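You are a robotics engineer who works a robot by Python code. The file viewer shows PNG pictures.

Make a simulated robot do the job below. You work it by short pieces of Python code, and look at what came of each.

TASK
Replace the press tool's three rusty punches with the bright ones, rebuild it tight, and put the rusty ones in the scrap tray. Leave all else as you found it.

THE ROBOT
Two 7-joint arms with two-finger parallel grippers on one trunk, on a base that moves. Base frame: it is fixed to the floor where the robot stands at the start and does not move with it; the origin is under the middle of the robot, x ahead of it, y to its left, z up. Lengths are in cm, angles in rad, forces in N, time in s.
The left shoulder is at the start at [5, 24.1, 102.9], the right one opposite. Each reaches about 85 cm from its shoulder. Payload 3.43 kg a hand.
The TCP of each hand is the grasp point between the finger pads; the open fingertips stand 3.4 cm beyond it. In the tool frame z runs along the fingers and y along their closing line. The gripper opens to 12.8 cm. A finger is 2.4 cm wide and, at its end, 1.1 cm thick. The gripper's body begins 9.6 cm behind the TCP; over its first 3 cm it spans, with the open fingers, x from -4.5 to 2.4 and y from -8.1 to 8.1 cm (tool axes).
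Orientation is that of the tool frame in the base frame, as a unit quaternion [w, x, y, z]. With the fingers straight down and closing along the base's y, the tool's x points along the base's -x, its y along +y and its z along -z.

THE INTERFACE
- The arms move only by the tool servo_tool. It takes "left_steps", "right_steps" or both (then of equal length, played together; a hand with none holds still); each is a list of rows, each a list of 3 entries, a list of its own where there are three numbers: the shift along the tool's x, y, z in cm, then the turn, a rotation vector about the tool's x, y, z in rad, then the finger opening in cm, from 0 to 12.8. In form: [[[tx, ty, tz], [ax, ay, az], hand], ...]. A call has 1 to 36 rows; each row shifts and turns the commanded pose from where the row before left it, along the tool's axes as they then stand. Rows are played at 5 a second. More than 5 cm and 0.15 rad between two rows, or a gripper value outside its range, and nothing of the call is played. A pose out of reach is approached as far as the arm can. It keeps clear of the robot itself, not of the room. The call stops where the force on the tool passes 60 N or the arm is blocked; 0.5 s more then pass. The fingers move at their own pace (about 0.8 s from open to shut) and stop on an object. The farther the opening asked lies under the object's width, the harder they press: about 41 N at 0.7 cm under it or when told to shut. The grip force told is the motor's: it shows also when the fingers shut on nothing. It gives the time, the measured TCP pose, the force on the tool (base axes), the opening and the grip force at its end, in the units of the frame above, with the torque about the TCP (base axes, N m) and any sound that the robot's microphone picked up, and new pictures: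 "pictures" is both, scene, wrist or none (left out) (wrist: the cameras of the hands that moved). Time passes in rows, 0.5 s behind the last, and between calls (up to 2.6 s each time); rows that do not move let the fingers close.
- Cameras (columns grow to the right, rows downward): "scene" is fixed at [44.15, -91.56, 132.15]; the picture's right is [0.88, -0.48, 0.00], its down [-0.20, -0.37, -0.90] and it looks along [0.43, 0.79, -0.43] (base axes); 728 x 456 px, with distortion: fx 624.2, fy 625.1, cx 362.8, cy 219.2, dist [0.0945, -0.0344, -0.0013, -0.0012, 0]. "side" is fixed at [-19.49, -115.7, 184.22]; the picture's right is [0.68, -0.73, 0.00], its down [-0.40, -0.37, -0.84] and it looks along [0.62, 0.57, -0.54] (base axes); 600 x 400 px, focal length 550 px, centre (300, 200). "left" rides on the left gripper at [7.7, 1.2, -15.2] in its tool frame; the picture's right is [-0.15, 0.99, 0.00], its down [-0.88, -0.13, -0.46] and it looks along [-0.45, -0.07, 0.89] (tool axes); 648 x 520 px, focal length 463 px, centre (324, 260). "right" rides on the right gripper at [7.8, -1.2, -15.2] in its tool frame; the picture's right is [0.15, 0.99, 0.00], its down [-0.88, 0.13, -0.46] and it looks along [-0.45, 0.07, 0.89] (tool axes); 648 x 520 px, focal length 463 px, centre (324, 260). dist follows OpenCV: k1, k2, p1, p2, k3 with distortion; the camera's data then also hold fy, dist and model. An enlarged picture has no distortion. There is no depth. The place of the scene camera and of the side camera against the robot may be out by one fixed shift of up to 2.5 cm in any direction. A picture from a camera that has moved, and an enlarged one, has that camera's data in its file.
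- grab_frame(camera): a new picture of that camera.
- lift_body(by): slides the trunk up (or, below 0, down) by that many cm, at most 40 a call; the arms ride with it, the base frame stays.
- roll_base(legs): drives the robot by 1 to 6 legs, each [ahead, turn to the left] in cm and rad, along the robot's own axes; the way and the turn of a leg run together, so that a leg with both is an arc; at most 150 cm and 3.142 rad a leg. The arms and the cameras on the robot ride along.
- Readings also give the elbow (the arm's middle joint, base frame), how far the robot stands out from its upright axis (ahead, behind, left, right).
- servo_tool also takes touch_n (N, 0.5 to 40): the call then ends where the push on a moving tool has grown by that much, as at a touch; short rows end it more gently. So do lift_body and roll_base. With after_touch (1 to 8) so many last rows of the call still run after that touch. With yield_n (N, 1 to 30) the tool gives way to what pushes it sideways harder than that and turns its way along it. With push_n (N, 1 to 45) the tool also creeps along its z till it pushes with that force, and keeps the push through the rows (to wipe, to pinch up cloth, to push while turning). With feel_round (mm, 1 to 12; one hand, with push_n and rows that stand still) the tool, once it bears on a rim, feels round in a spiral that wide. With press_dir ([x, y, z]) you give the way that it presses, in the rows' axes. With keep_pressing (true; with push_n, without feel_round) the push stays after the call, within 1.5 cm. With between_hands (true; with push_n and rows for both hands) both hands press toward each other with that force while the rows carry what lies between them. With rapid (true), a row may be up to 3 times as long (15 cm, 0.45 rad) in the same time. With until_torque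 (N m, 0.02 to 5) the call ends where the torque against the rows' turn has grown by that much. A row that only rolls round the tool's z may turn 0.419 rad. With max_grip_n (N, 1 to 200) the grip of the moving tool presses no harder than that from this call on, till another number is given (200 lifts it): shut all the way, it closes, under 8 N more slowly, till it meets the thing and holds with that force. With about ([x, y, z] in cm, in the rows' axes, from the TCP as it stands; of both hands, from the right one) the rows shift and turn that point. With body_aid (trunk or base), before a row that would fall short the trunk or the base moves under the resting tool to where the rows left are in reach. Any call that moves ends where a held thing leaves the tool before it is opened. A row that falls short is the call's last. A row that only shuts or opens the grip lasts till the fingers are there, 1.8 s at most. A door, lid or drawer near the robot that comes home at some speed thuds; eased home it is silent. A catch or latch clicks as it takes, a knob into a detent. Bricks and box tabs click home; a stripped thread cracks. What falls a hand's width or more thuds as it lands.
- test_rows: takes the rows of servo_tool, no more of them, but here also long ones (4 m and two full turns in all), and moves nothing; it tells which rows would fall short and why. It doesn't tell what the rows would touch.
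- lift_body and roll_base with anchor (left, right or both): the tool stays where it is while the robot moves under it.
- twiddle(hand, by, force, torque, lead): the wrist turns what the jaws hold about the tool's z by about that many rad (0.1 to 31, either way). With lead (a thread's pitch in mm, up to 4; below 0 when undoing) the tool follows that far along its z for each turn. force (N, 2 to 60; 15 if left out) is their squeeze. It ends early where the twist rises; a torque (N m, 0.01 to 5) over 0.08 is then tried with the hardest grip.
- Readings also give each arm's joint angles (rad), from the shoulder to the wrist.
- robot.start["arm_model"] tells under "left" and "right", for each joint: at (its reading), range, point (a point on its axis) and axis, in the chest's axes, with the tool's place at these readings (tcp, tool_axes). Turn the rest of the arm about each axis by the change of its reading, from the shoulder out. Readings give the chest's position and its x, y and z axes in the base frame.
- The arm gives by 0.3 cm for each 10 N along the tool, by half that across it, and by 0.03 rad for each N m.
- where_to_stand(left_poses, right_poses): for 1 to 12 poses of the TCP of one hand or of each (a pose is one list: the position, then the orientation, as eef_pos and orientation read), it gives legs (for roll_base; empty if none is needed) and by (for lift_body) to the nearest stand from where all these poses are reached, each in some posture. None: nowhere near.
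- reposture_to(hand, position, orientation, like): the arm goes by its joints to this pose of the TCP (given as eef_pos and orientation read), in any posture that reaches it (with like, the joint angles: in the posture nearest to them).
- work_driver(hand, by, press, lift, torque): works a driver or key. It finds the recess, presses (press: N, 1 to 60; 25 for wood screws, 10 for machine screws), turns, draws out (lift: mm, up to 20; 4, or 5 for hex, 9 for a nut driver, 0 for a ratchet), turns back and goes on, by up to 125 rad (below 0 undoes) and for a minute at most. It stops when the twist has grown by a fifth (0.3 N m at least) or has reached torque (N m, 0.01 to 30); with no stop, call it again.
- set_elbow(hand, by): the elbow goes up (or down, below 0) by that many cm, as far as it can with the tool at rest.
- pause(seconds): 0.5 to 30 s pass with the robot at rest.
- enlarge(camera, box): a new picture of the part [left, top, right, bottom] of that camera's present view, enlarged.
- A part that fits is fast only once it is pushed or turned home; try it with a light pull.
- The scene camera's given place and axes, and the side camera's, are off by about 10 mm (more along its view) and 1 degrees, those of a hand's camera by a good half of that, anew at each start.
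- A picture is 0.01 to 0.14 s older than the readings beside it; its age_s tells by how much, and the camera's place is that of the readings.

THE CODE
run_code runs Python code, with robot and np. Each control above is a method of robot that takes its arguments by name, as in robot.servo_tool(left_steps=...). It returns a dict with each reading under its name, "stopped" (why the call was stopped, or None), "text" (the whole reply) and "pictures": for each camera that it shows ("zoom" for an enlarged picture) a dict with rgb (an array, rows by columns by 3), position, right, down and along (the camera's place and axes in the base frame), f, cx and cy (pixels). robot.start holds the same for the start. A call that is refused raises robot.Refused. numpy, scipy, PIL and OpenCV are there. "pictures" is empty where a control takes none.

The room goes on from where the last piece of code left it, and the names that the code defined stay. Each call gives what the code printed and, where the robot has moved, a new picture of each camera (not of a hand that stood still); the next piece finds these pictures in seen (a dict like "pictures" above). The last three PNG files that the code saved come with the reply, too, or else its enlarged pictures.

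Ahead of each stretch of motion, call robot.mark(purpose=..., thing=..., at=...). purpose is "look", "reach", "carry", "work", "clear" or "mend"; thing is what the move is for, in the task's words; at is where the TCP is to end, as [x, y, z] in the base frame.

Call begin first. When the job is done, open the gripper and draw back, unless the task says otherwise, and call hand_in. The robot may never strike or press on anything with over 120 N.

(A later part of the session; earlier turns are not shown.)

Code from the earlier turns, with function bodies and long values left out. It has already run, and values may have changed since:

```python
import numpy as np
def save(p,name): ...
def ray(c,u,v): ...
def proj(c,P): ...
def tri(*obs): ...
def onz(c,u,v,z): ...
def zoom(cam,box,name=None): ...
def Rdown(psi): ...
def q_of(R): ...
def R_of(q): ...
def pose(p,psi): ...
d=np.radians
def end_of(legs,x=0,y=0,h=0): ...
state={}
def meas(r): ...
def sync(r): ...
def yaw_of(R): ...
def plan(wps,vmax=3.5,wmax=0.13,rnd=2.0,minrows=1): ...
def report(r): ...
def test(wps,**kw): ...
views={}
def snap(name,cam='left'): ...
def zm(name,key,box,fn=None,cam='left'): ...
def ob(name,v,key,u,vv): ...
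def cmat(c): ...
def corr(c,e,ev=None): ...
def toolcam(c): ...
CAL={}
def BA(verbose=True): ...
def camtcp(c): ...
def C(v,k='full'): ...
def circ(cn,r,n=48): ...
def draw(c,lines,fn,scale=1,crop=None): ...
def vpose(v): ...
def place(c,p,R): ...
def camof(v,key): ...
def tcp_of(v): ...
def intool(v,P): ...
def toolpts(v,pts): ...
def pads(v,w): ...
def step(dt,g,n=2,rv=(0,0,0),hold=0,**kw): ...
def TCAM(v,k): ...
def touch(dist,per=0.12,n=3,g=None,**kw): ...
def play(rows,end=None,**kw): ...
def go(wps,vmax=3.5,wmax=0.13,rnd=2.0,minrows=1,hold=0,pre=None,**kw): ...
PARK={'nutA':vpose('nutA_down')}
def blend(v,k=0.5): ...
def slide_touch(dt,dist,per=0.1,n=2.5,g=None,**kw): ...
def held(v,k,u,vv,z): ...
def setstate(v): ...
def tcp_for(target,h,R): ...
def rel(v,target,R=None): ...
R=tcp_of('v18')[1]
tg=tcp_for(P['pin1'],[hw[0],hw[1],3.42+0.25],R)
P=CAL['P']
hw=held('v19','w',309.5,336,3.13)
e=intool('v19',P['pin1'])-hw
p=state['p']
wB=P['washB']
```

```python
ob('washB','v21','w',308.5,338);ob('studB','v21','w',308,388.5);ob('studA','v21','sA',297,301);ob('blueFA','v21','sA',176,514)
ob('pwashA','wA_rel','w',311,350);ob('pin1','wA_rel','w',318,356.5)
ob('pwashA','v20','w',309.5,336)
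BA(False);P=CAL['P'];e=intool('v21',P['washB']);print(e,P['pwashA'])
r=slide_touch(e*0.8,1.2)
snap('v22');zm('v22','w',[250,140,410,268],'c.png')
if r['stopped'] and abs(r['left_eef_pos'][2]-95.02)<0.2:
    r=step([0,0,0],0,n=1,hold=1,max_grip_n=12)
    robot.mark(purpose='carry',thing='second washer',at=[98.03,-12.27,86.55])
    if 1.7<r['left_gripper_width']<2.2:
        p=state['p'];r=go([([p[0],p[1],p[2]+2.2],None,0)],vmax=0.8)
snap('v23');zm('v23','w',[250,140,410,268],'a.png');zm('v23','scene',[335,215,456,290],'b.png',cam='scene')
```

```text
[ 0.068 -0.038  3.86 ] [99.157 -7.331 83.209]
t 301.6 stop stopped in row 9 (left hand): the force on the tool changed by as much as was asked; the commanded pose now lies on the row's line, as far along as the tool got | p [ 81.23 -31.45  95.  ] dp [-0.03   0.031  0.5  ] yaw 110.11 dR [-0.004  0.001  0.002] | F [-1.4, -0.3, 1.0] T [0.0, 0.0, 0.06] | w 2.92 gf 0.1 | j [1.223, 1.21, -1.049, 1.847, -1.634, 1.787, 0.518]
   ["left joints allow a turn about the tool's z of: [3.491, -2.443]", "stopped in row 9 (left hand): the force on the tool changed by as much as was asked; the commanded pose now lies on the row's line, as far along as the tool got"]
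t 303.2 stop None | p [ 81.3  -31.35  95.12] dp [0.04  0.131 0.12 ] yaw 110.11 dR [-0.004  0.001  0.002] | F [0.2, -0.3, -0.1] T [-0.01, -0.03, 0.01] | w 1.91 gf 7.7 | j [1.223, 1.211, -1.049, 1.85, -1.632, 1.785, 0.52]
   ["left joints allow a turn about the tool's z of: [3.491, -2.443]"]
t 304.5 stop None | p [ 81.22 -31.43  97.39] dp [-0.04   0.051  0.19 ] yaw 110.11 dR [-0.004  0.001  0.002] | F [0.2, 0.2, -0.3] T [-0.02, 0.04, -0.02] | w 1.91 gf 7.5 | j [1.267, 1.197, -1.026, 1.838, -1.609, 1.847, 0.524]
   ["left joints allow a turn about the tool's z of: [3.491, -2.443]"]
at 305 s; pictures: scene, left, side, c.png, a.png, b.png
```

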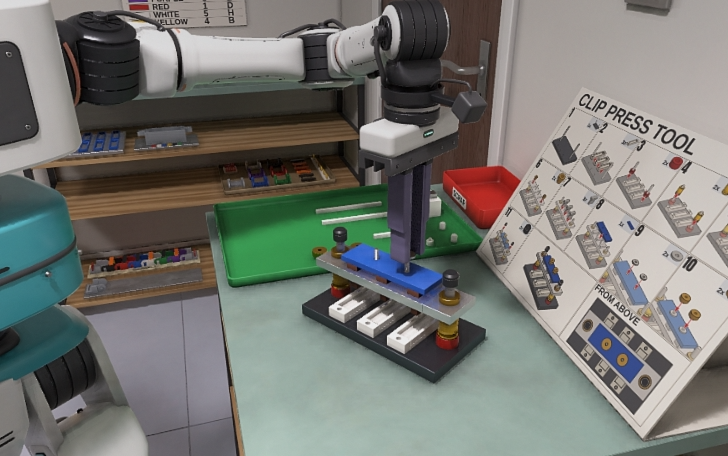

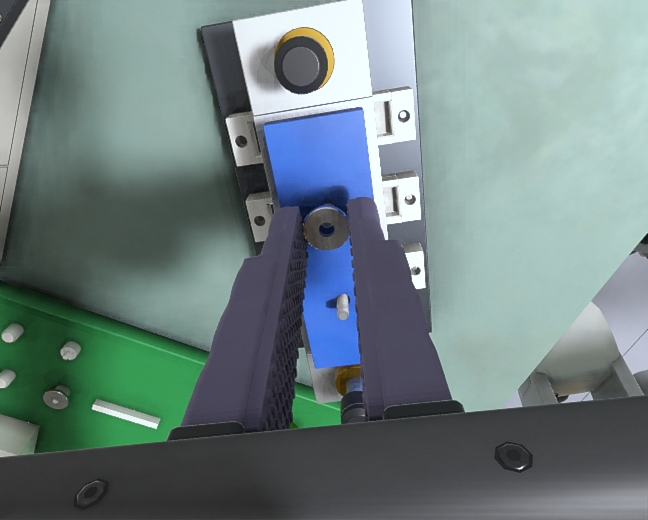

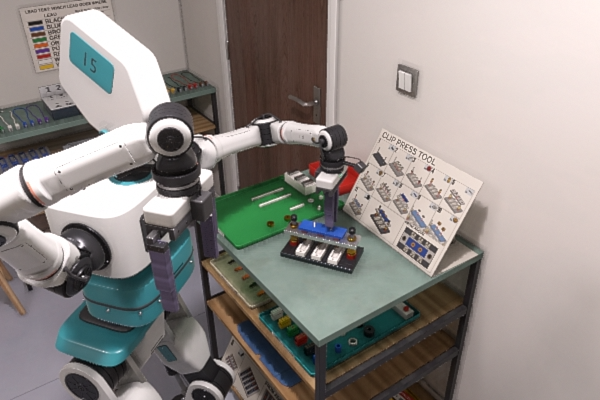

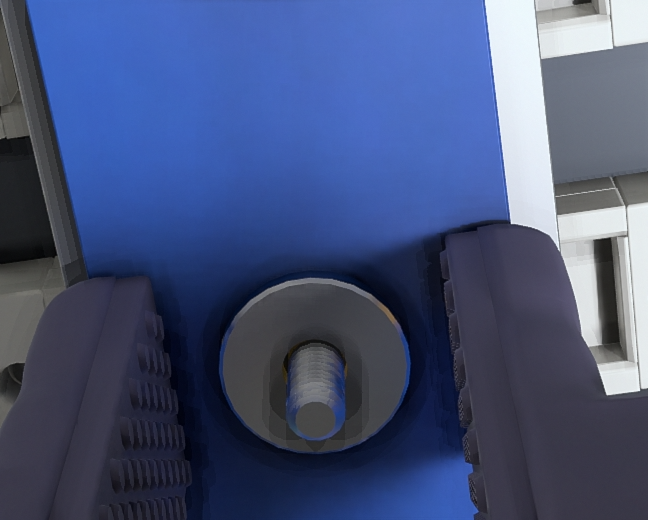

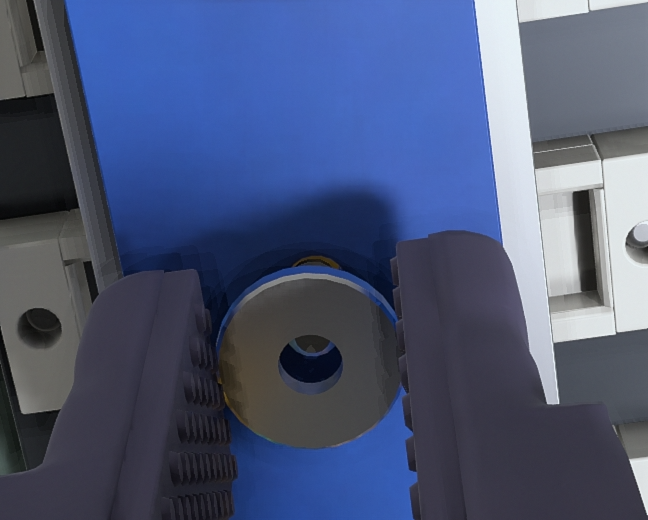

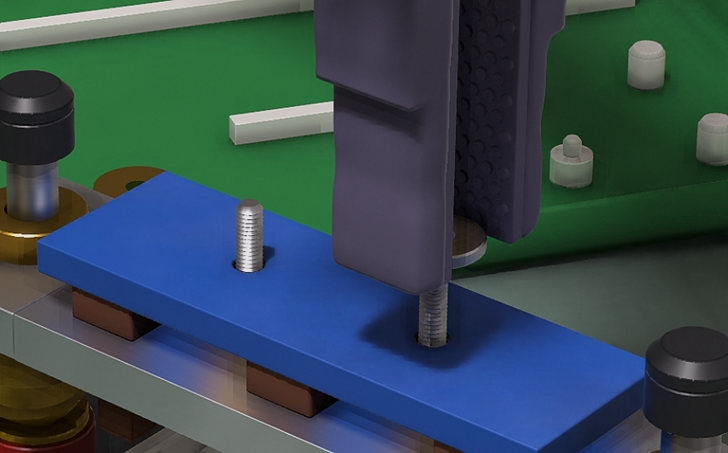

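```python
hw=held('v23','w',310,360.5,3.15);print(hw)
t=tcp_for(P['pin2'],[hw[0],hw[1],3.44+0.35],Rdown(d(112)))
r=go([([81.4,-31.2,99.3],None,0),([t[0]-2,t[1]-2,96.5],Rdown(d(112)),0),([t[0],t[1],91],None,0),(t,None,0)],rnd=3,hold=1)
snap('v24');zm('v24','w',[270,170,390,266],'a.png');zm('v24','pegs',[180,120,400,400],'c.png')
```

```text
[ 0.105 -0.01   3.15 ]
t 307.3 stop None | p [ 97.87 -11.95  87.35] dp [-0.123  0.228  0.096] yaw 112.02 dR [-0. -0.  0.] | F [0.2, -0.1, 0.1] T [-0.03, -0.02, -0.01] | w 1.91 gf 7.8 | j [0.983, 1.716, -1.218, 1.583, -1.492, 1.34, -0.173]
   ["left joints allow a turn about the tool's z of: [2.793, -3.142]"]
at 307 s; pictures: scene, left, side, a.png, c.png
```

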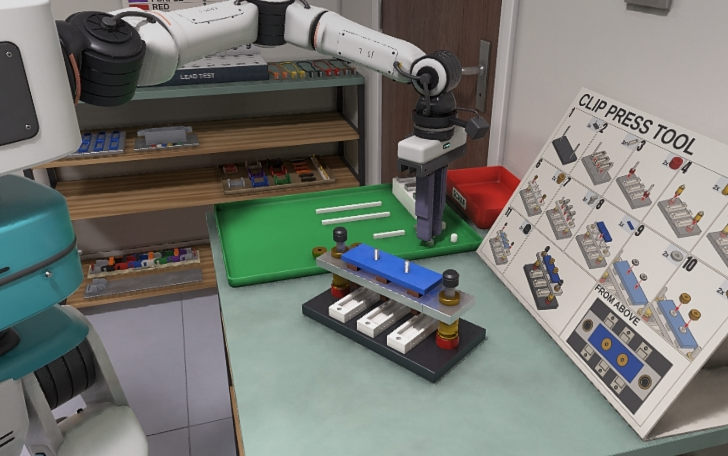

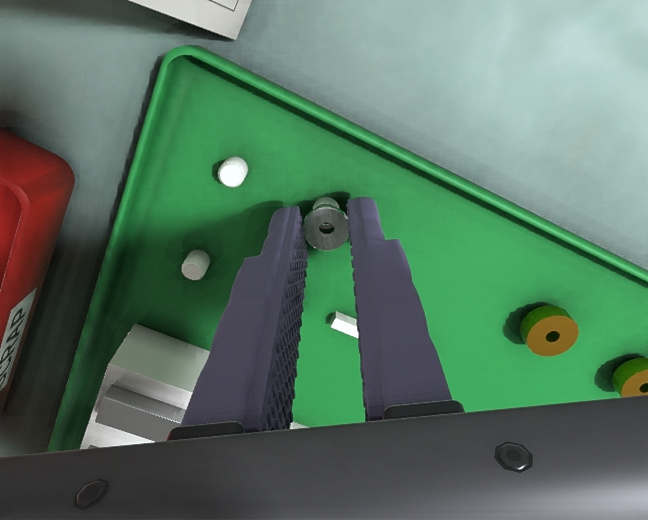

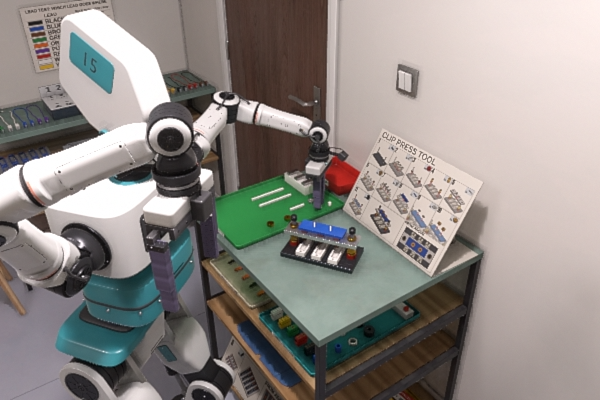

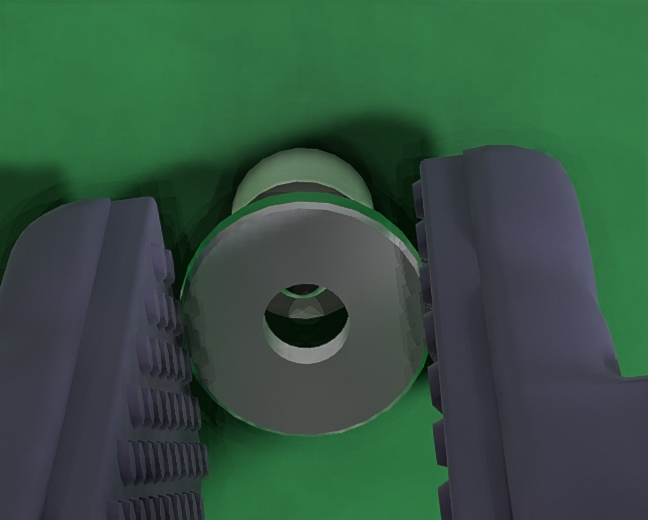

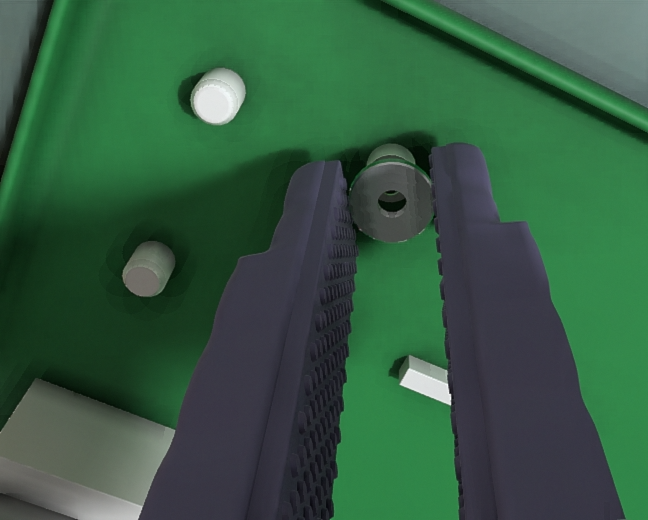

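```python
ob('peg2','v24','pegs',212,102);ob('peg1','v24','pegs',144,280);ob('shortF1','v24','pegs',400,384);ob('pin2','v24','w',303.5,273.5)
BA(False);P=CAL['P']
hw=held('v24','w',305,320,3.15);e=intool('v24',P['pin2'])-hw;print(hw,e,CAL['ev']['v24'])
r=slide_touch(e*0.9,1.3,n=2.0)
snap('v25');zm('v25','w',[270,170,390,266],'b.png')
```

```text
[ 0.092 -0.015  3.15 ] [ 0.133 -0.003  0.662] [ 0.051 -0.068 -0.056 -0.    -0.     0.   ]
t 310.0 stop stopped in row 11 (left hand): the force on the tool changed by as much as was asked; the commanded pose now lies on the row's line, as far along as the tool got | p [ 98.03 -12.24  86.64] dp [-0.011  0.048  0.686] yaw 112.02 dR [ 0.002 -0.001  0.   ] | F [0.5, 0.2, 0.5] T [-0.01, -0.01, -0.01] | w 1.91 gf 8.4 | j [0.972, 1.705, -1.227, 1.574, -1.494, 1.321, -0.173]
   ["left joints allow a turn about the tool's z of: [2.793, -3.142]", "stopped in row 11 (left hand): the force on the tool changed by as much as was asked; the commanded pose now lies on the row's line, as far along as the tool got"]
at 310 s; pictures: scene, left, side, b.png
```

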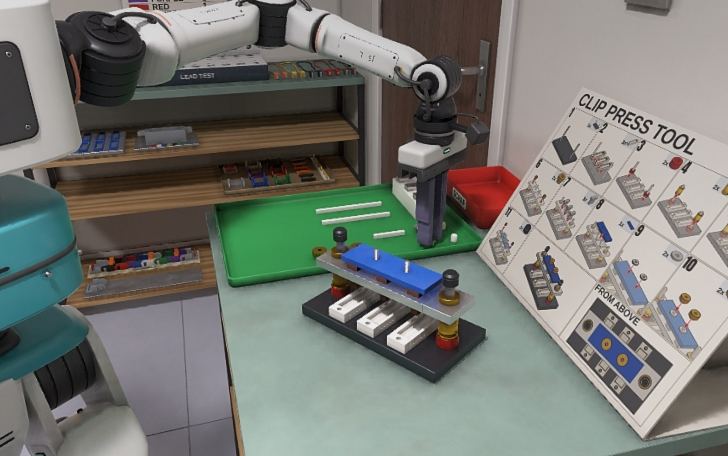

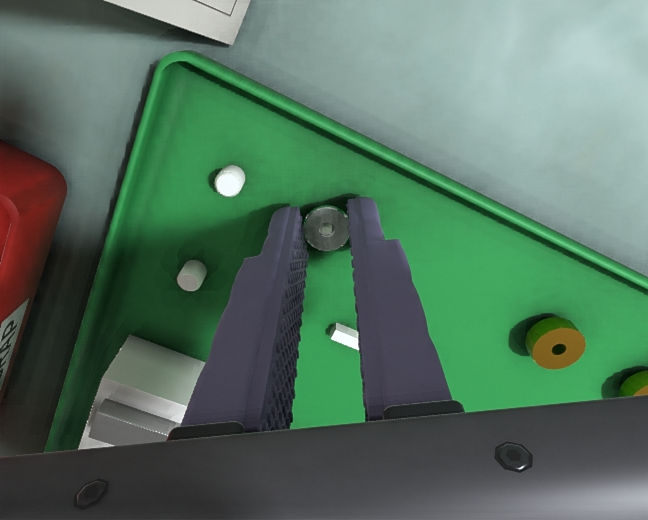

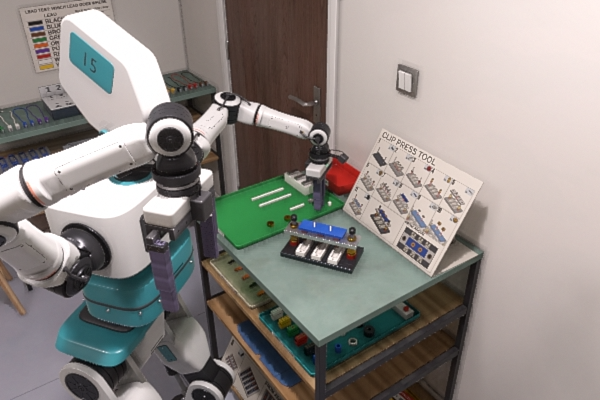

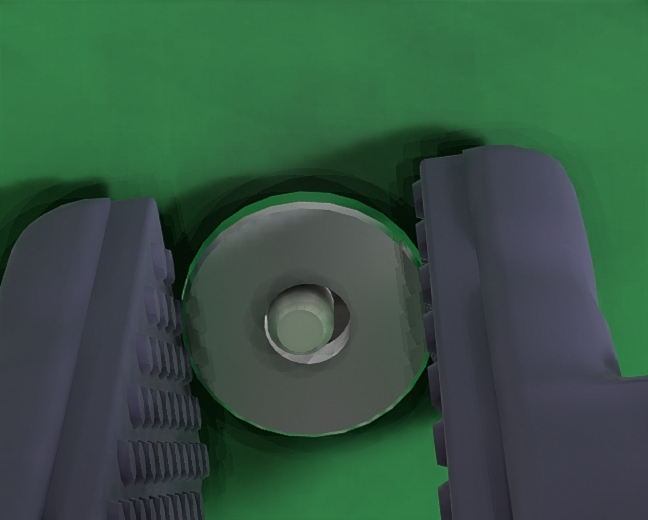

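```python
ob('pwashB','v25','w',305,320);ob('pin2','v25','w',299.5,330.5)
PARK['washB']=vpose('v25');blend('v25')
robot.mark(purpose='clear',thing='second washer',at=[98.03,-12.27,89])
p=state['p'];r=go([([p[0],p[1],88.2],None,2.8)],pre=2.8,vmax=1.5)
snap('wB_rel');zm('wB_rel','w',[250,130,410,258],'a.png')
c=C('v10','bars');print('near ends',[onz(c,u,v,82.87) for u,v in((80,125),(88,112),(148,429),(155,417),(80,502),(87,490))])
c=C('v3','bars');print('far ends',[onz(c,u,v,82.87) for u,v in((336,76),(338,64),(282,286),(285,274),(252,402),(254,392))])
ctr=(P['studA']+P['studB'])/2;ax=P['studB']-P['studA'];PSI=np.arctan2(ax[1],ax[0])+np.pi;print(ctr,np.degrees(PSI),np.linalg.norm(ax))
robot.mark(purpose='reach',thing='blue clamp plate',at=[ctr[0],ctr[1],94.3])
r=go([([p[0]-1,p[1]-1.5,97],None,3.5),([ctr[0],ctr[1],100.3],Rdown(PSI),5.8),([ctr[0],ctr[1],95.3],None,5.8)],rnd=3,hold=1)
snap('v26');zm('v26','all',[200,50,460,390],'b.png');zm('v26','sB',[260,110,390,214],'c.png');zm('v26','sA',[270,230,400,334])
```

```text
t 311.5 stop None | p [ 98.05 -12.03  88.15] dp [ 0.014  0.231 -0.05 ] yaw 112.02 dR [ 0.001 -0.001 -0.   ] | F [-0.3, 0.3, 0.3] T [-0.02, -0.02, 0.04] | w 2.81 gf 0.1 | j [0.984, 1.716, -1.196, 1.58, -1.492, 1.365, -0.175]
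   ["left joints allow a turn about the tool's z of: [2.793, -3.142]"]
near ends [array([90.97 , -5.273, 82.87 ]), array([90.887, -5.746, 82.87 ]), array([85.602,  4.084, 82.87 ]), array([85.575,  3.434, 82.87 ]), array([86.615,  8.889, 82.87 ]), array([86.575,  8.138, 82.87 ])]
far ends [array([96.368, -6.521, 82.87 ]), array([96.309, -6.929, 82.87 ]), array([98.03 ,  1.327, 82.87 ]), array([97.93 ,  0.846, 82.87 ]), array([99.069,  6.21 , 82.87 ]), array([98.993,  5.775, 82.87 ])]
[ 80.318 -29.075  93.146] 110.63216710015868 4.972831960655037
t 314.3 stop None | p [ 80.26 -29.04  95.2 ] dp [-0.058  0.035 -0.1  ] yaw 110.36 dR [ 0.001  0.002 -0.005] | F [-0.3, 0.7, 0.4] T [0.01, -0.05, -0.01] | w 5.78 gf 0.1 | j [1.105, 1.264, -0.925, 1.943, -1.627, 1.805, 0.553]
   ["left joints allow a turn about the tool's z of: [3.491, -2.443]"]
at 314 s; pictures: scene, left, side, a.png, b.png, c.png
```

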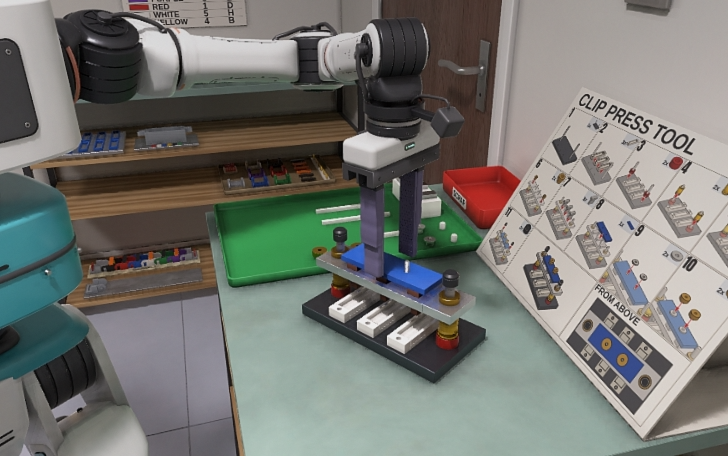

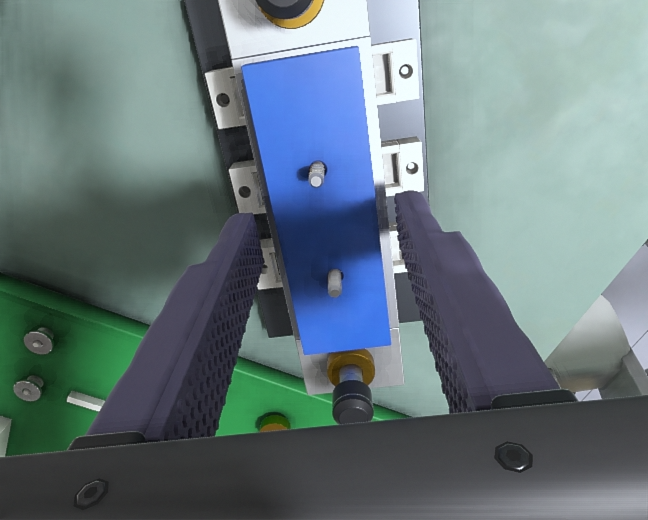

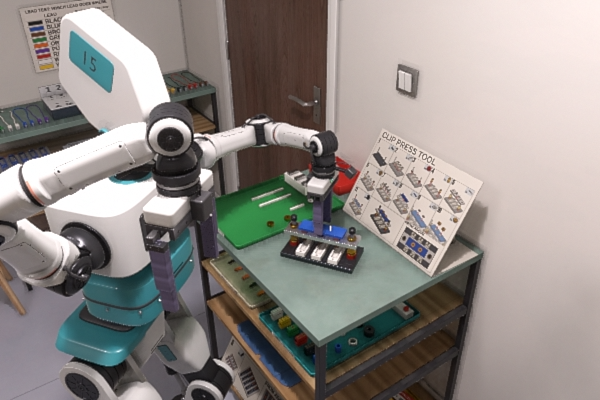

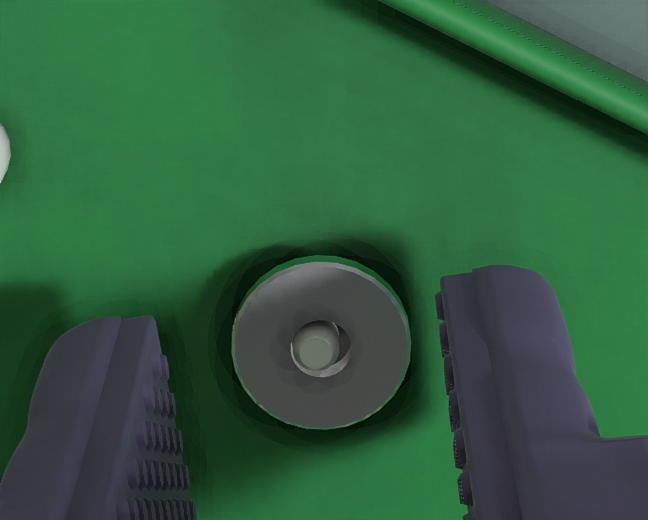

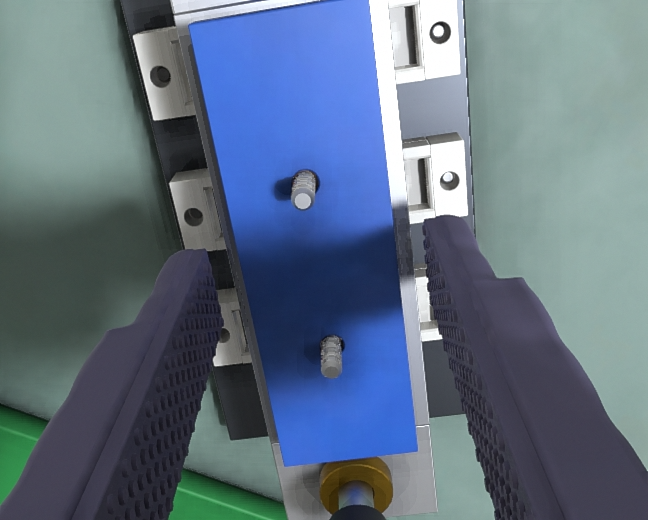

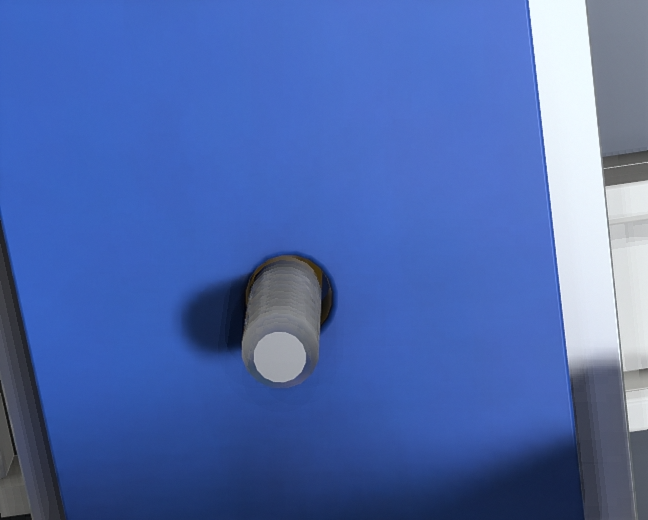

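```python
ob('pwashB','wB_rel','w',321,345);ob('pin2','wB_rel','w',315,353)
ob('studB','v26','sB',280,357)
save(views['v26']['z']['sA'],'a.png')
zm('v26','endB',[225,20,385,148],'b.png');zm('v26','endA',[270,290,430,418],'c.png')
cS=C('S','3')
# plate and head thickness from the scene camera, along the near B corner
nb=P['blueNB'];print(nb,[proj(cS,nb-[0,0,h]) for h in(0,0.6,0.7,0.8,0.9)])
```

```text
[ 80.662 -36.149  91.609] [array([536.066, 390.157]), array([535.011, 415.68 ]), array([534.836, 419.916]), array([534.661, 424.148]), array([534.486, 428.375])]
at 314 s; pictures: a.png, b.png, c.png
```

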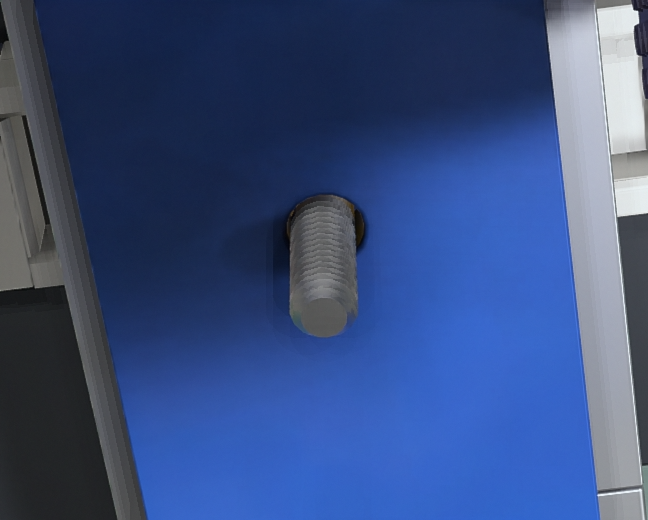

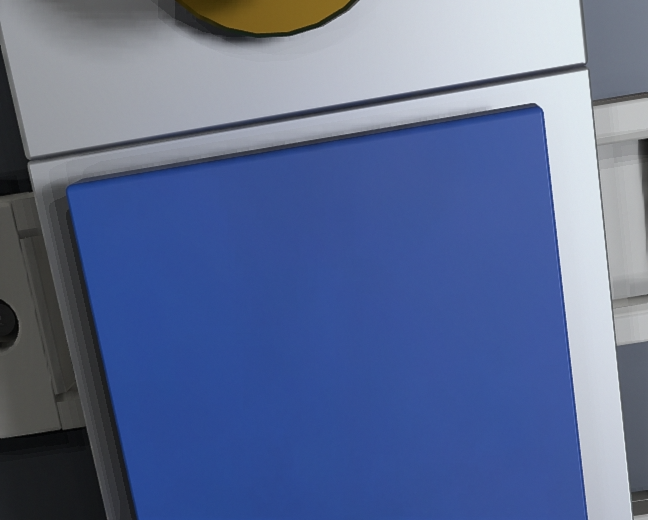

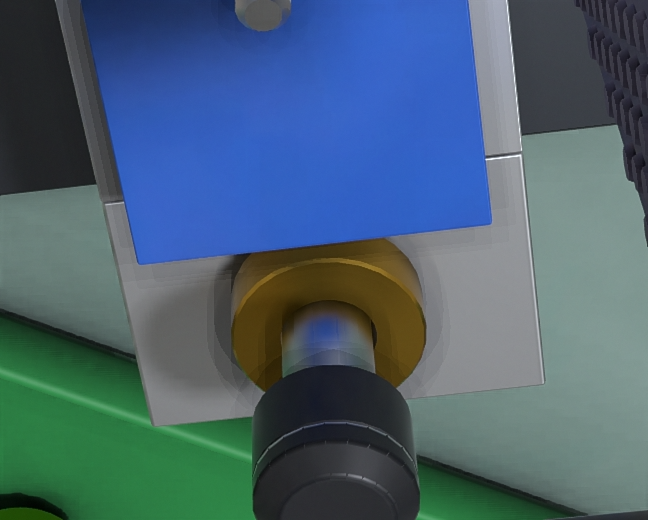

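```python
ob('studA','v26','sA',323.5,317);ob('topFA','v26','endA',152,426);ob('topNA','v26','endA',544,383)
BA(False);P=CAL['P']
cs=[onz(C('v26',k),u,v,91.6) for k,u,v in(('endB',67,184),('endB',543,105),('endA',138,264),('endA',492,223))]
ct=np.array([intool('v26',c) for c in cs]);print(ct,ct.mean(0));print(intool('v26',P['studA']),intool('v26',P['studB']))
e=ct.mean(0);ang=np.arctan2(ct[0,1]+ct[1,1]-ct[2,1]-ct[3,1],ct[0,0]+ct[1,0]-ct[2,0]-ct[3,0]);print(ang)
dz=e[2]+0.7-3.4
r=step([e[0],e[1],dz],5.2,n=3,rv=(0,0,ang))
snap('v27');zm('v27','all',[225,110,425,330],'c.png')
r=step([0,0,0],0,n=1,hold=1,max_grip_n=25)
snap('v28');zm('v28','sB',[260,110,390,214],'a.png');zm('v28','sA',[270,240,400,344],'b.png')
```

```text
[[ 6.805 -2.2    3.634]
 [ 6.823  2.147  3.635]
 [-6.724 -2.143  3.666]
 [-6.692  2.222  3.667]] [0.053 0.007 3.65 ]
[-2.451 -0.012  2.107] [ 2.524 -0.042  2.098]
-0.0048902636582809494
t 315.3 stop None | p [ 80.21 -29.06  94.3 ] dp [-0.12   0.066 -0.05 ] yaw 110.87 dR [ 0.003  0.001 -0.001] | F [-1.0, -0.2, -0.4] T [0.01, 0.01, -0.01] | w 5.24 gf 0.1 | j [1.082, 1.271, -0.934, 1.948, -1.639, 1.778, 0.559]
   ["left joints allow a turn about the tool's z of: [3.491, -2.443]"]
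t 316.4 stop None | p [ 80.22 -29.06  94.3 ] dp [-0.11   0.066 -0.05 ] yaw 110.87 dR [ 0.002  0.003 -0.001] | F [0.5, -0.2, -0.5] T [0.01, 0.02, 0.05] | w 4.37 gf 25.1 | j [1.082, 1.271, -0.934, 1.948, -1.639, 1.778, 0.559]
   ["left joints allow a turn about the tool's z of: [3.491, -2.443]"]
at 316 s; pictures: scene, left, side, c.png, a.png, b.png
```

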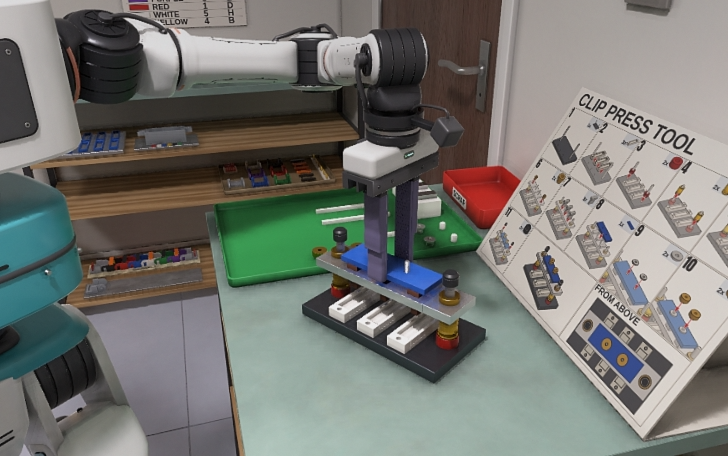

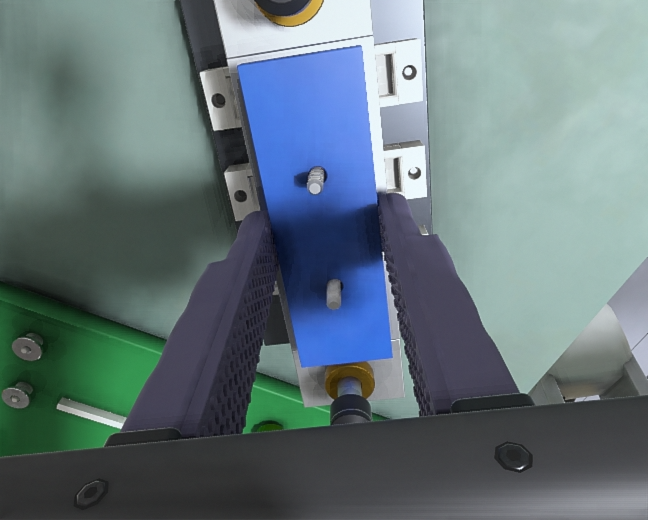

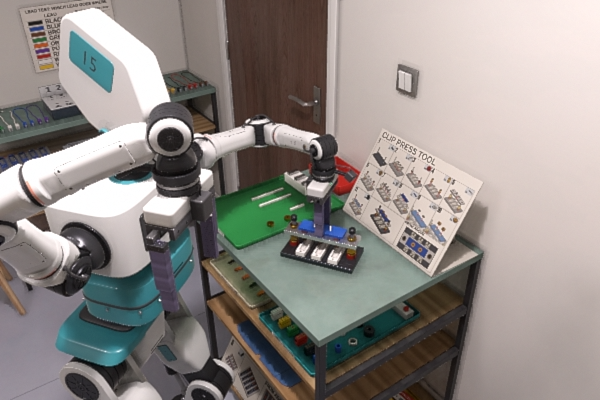

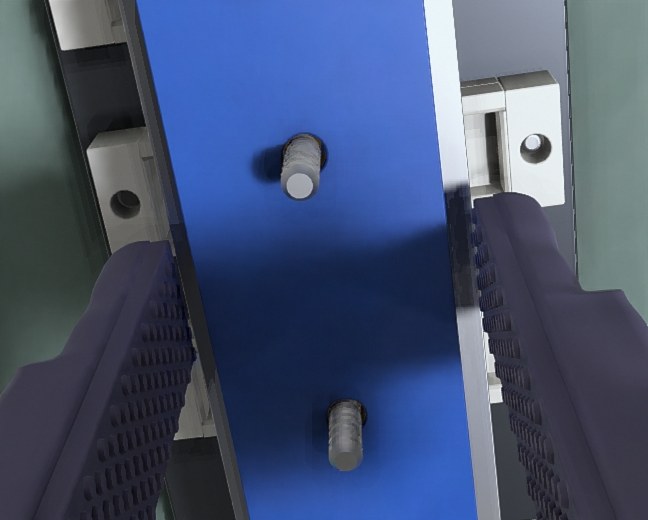

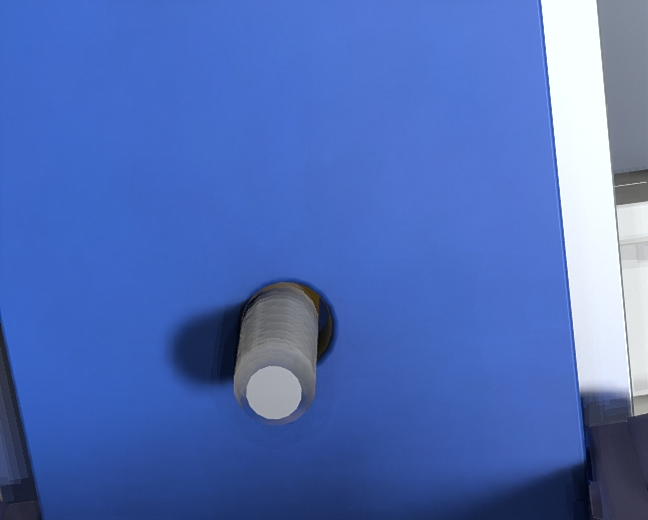

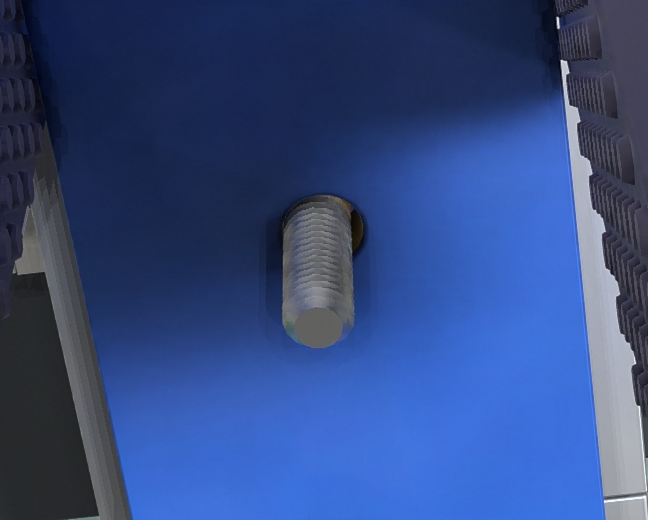

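```python
ob('studB','v28','sB',274,392);ob('studA','v28','sA',318.5,327)
PL=np.array([90.6,5.2])
robot.mark(purpose='carry',thing='blue clamp plate',at=[PL[0],PL[1],86.3])
p=state['p'];r=go([([p[0],p[1],p[2]+3.2],None,0)],vmax=0.5,touch_n=12)
snap('v29');zm('v29','sB',[260,110,390,214],'a.png');zm('v29','sA',[270,240,400,344],'b.png');zm('v29','scene',[335,215,456,300],'c.png',cam='scene')
```

```text
t 318.5 stop None | p [ 80.26 -28.85  97.37] dp [-0.07   0.276 -0.18 ] yaw 110.87 dR [ 0.004  0.002 -0.001] | F [0.6, -0.2, -4.0] T [-0.01, 0.01, 0.0] | w 4.37 gf 25.3 | j [1.147, 1.251, -0.899, 1.932, -1.599, 1.868, 0.565]
   ["left joints allow a turn about the tool's z of: [3.491, -2.443]"]
at 319 s; pictures: scene, left, side, a.png, b.png, c.png
```

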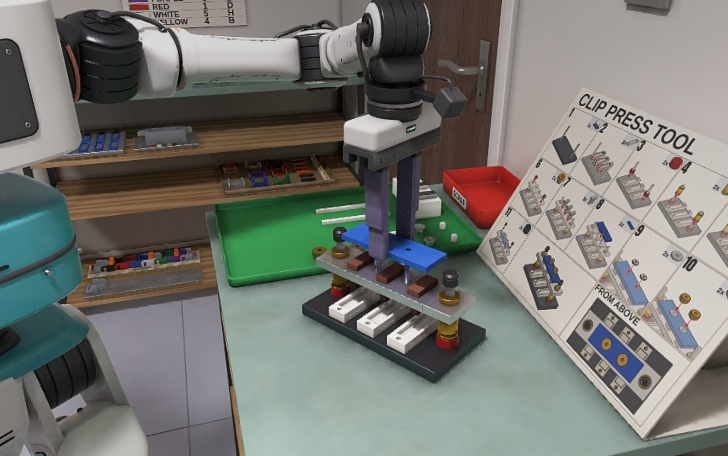

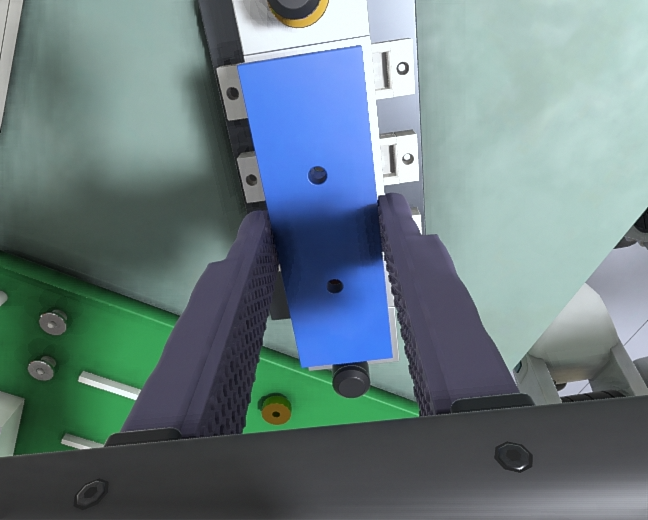

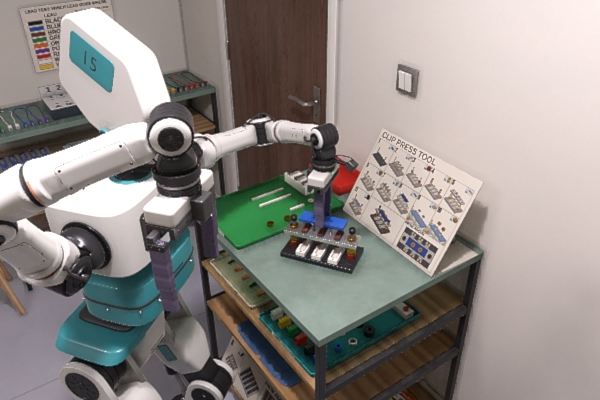

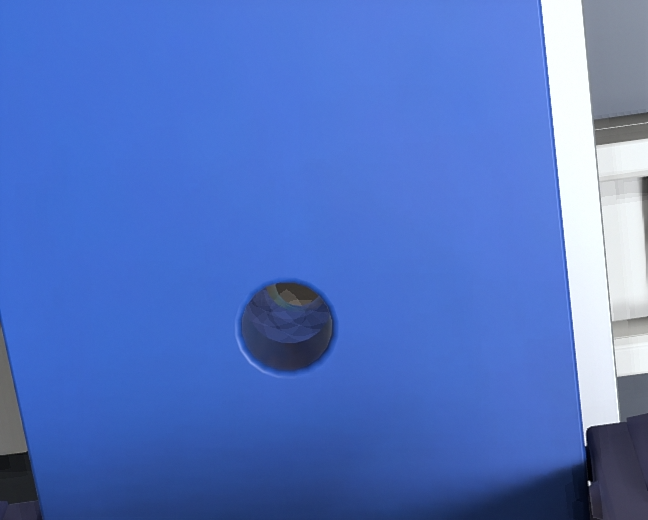

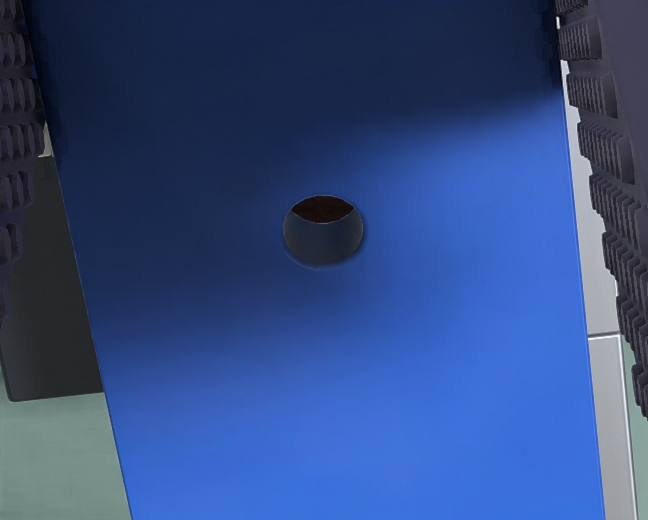

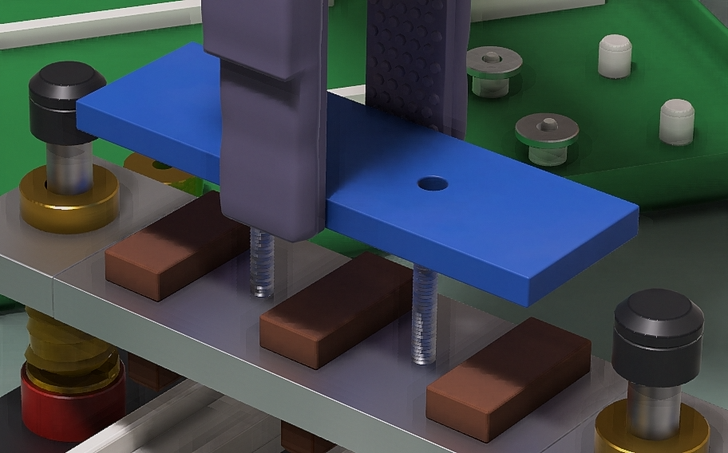

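```python
p=state['p']
wps=[([p[0],p[1],100.2],None,0),([PL[0]-1,PL[1]-5,97],Rdown(d(80)),0),([PL[0],PL[1],91],Rdown(d(78)),0),([PL[0],PL[1],87.3],None,0)]
r=go(wps,rnd=2.5,vmax=3.2);print(r['left_elbow'])
snap('v30');zm('v30','rack',[0,40,260,420],'a.png');zm('v30','scene',[300,160,440,250],'b.png',cam='scene');zm('v30','press',[335,215,456,300],'c.png',cam='scene')
```

```text
t 322.2 stop None | p [90.74  5.3  87.07] dp [ 0.14  0.1  -0.23] yaw 77.91 dR [ 0.004  0.001 -0.002] | F [-0.9, 0.0, -4.1] T [-0.01, -0.05, -0.01] | w 4.37 gf 25.1 | j [1.274, 2.253, -1.651, 1.908, -1.496, 1.22, -1.011]
   ["left joints allow a turn about the tool's z of: [1.92, -4.014]"]
[69.17, 23.54, 121.15]
at 322 s; pictures: scene, left, side, a.png, b.png, c.png
```

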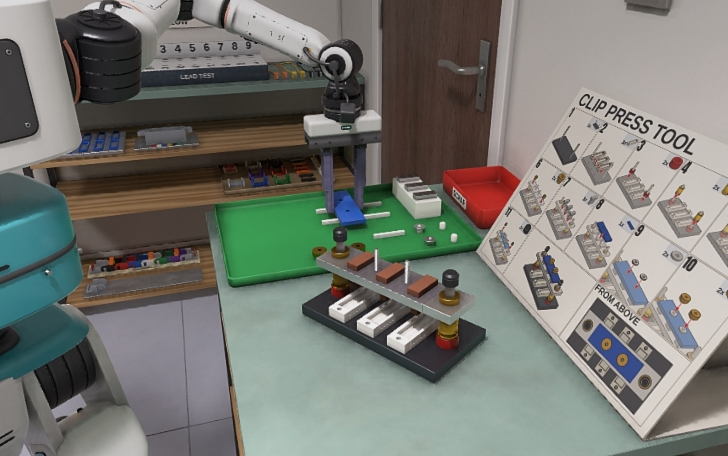

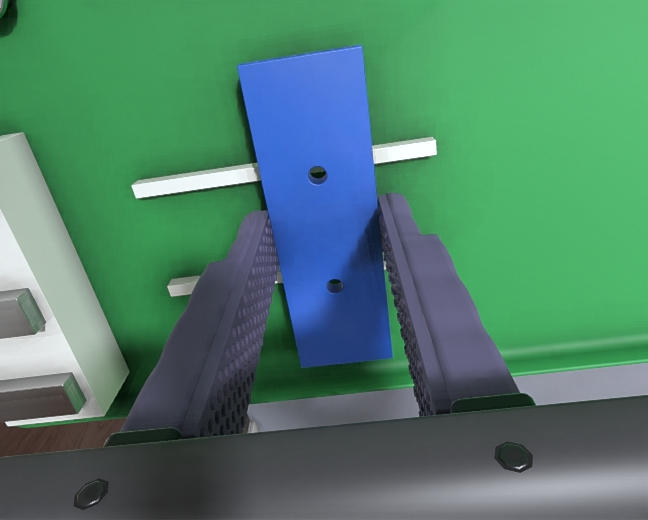

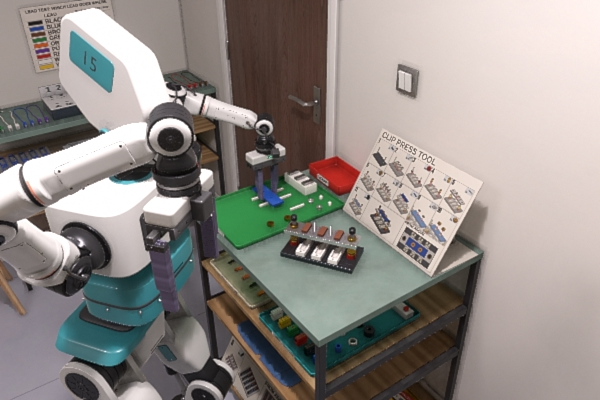

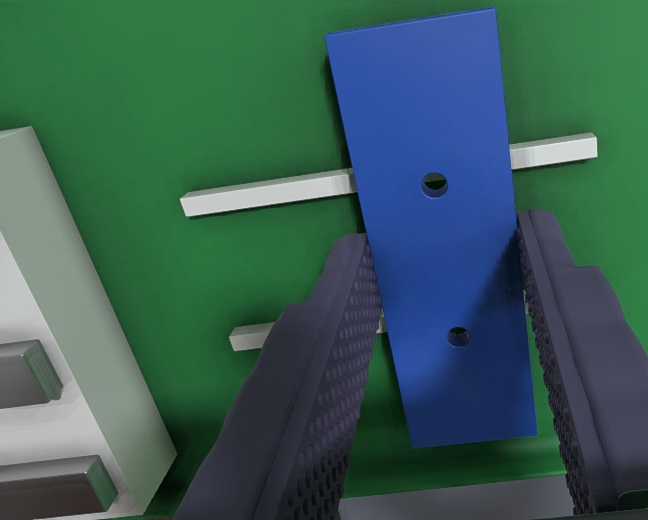

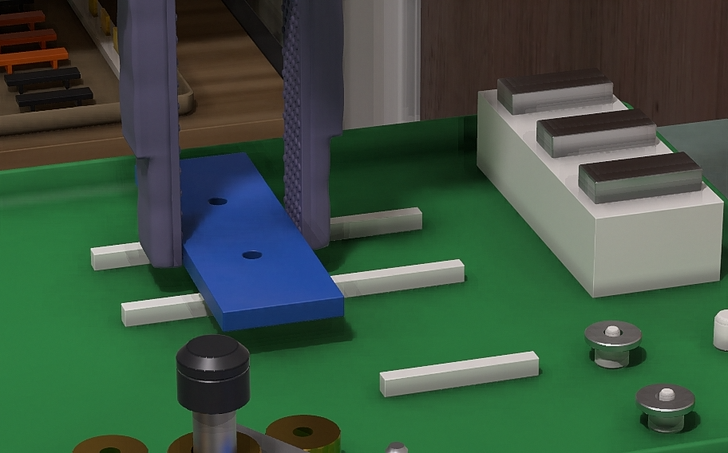

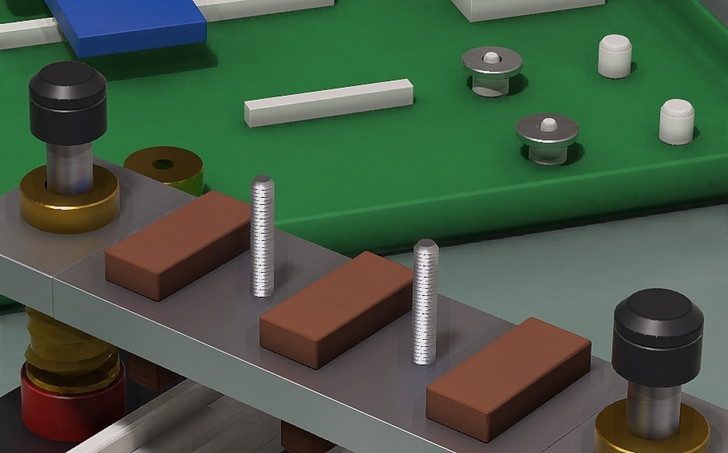

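```python
r=touch(1.6,per=0.13,n=3)
snap('v31');PARK['plate']=vpose('v31');print(PARK['plate'][0],np.degrees(yaw_of(PARK['plate'][1])))
zm('v31','rack',[0,270,130,440],'a.png')
views['S']['z']['9']=views['v30']['z']['press'];views['S']['z']['10']=views['v30']['z']['scene']
c=C('S','9')
print('stud check',proj(c,P['studA']),proj(c,P['studB']))
for n,pts in (('A',[(106,254),(158,273),(213,189)]),('M',[(260,317),(316,338),(367,251)]),('B',[(426,385),(488,411),(533,318),(591,340)])):
    q=np.array([onz(c,u,v,90.9) for u,v in pts]);print(n,q[:,:2].ravel(),'ctr',(q[1]+q[2])/2,'w',np.linalg.norm(q[0]-q[1]),'l',np.linalg.norm(q[0]-q[2]))
views['S']['z']['11']=zoom('scene',[385,168,445,212],'b.png');views['D']['z']['3']=zoom('side',[275,160,335,200],'c.png')
```

```text
t 324.4 stop stopped in row 8 (left hand): the force on the tool changed by as much as was asked; the commanded pose now lies on the row's line, as far along as the tool got | p [90.67  5.22 86.52] dp [0.07 0.02 0.82] yaw 77.82 dR [-0.003  0.003 -0.003] | F [-0.6, 0.1, -2.5] T [0.01, -0.02, 0.04] | w 4.37 gf 25.0 | j [1.274, 2.248, -1.67, 1.901, -1.492, 1.199, -1.018]
   ["left joints allow a turn about the tool's z of: [1.92, -4.014]", "stopped in row 8 (left hand): the force on the tool changed by as much as was asked; the commanded pose now lies on the row's line, as far along as the tool got"]
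[90.703  5.266 86.434] 77.78828824427792
stud check [263.083 177.996] [425.849 242.765]
A [ 76.159 -24.668  76.842 -26.127  80.099 -23.007] ctr [ 78.471 -24.567  90.9  ] w 1.6105131641546304 l 4.275867864845323
M [ 77.984 -29.176  78.661 -30.665  81.876 -27.688] ctr [ 80.268 -29.176  90.9  ] w 1.6360159213013987 l 4.166502391720411
B [ 79.815 -33.708  80.452 -35.342  83.653 -32.391  84.282 -33.903] ctr [ 82.053 -33.866  90.9  ] w 1.7532175659495555 l 4.058262896439547
at 324 s; pictures: scene, left, side, a.png, b.png, c.png
```

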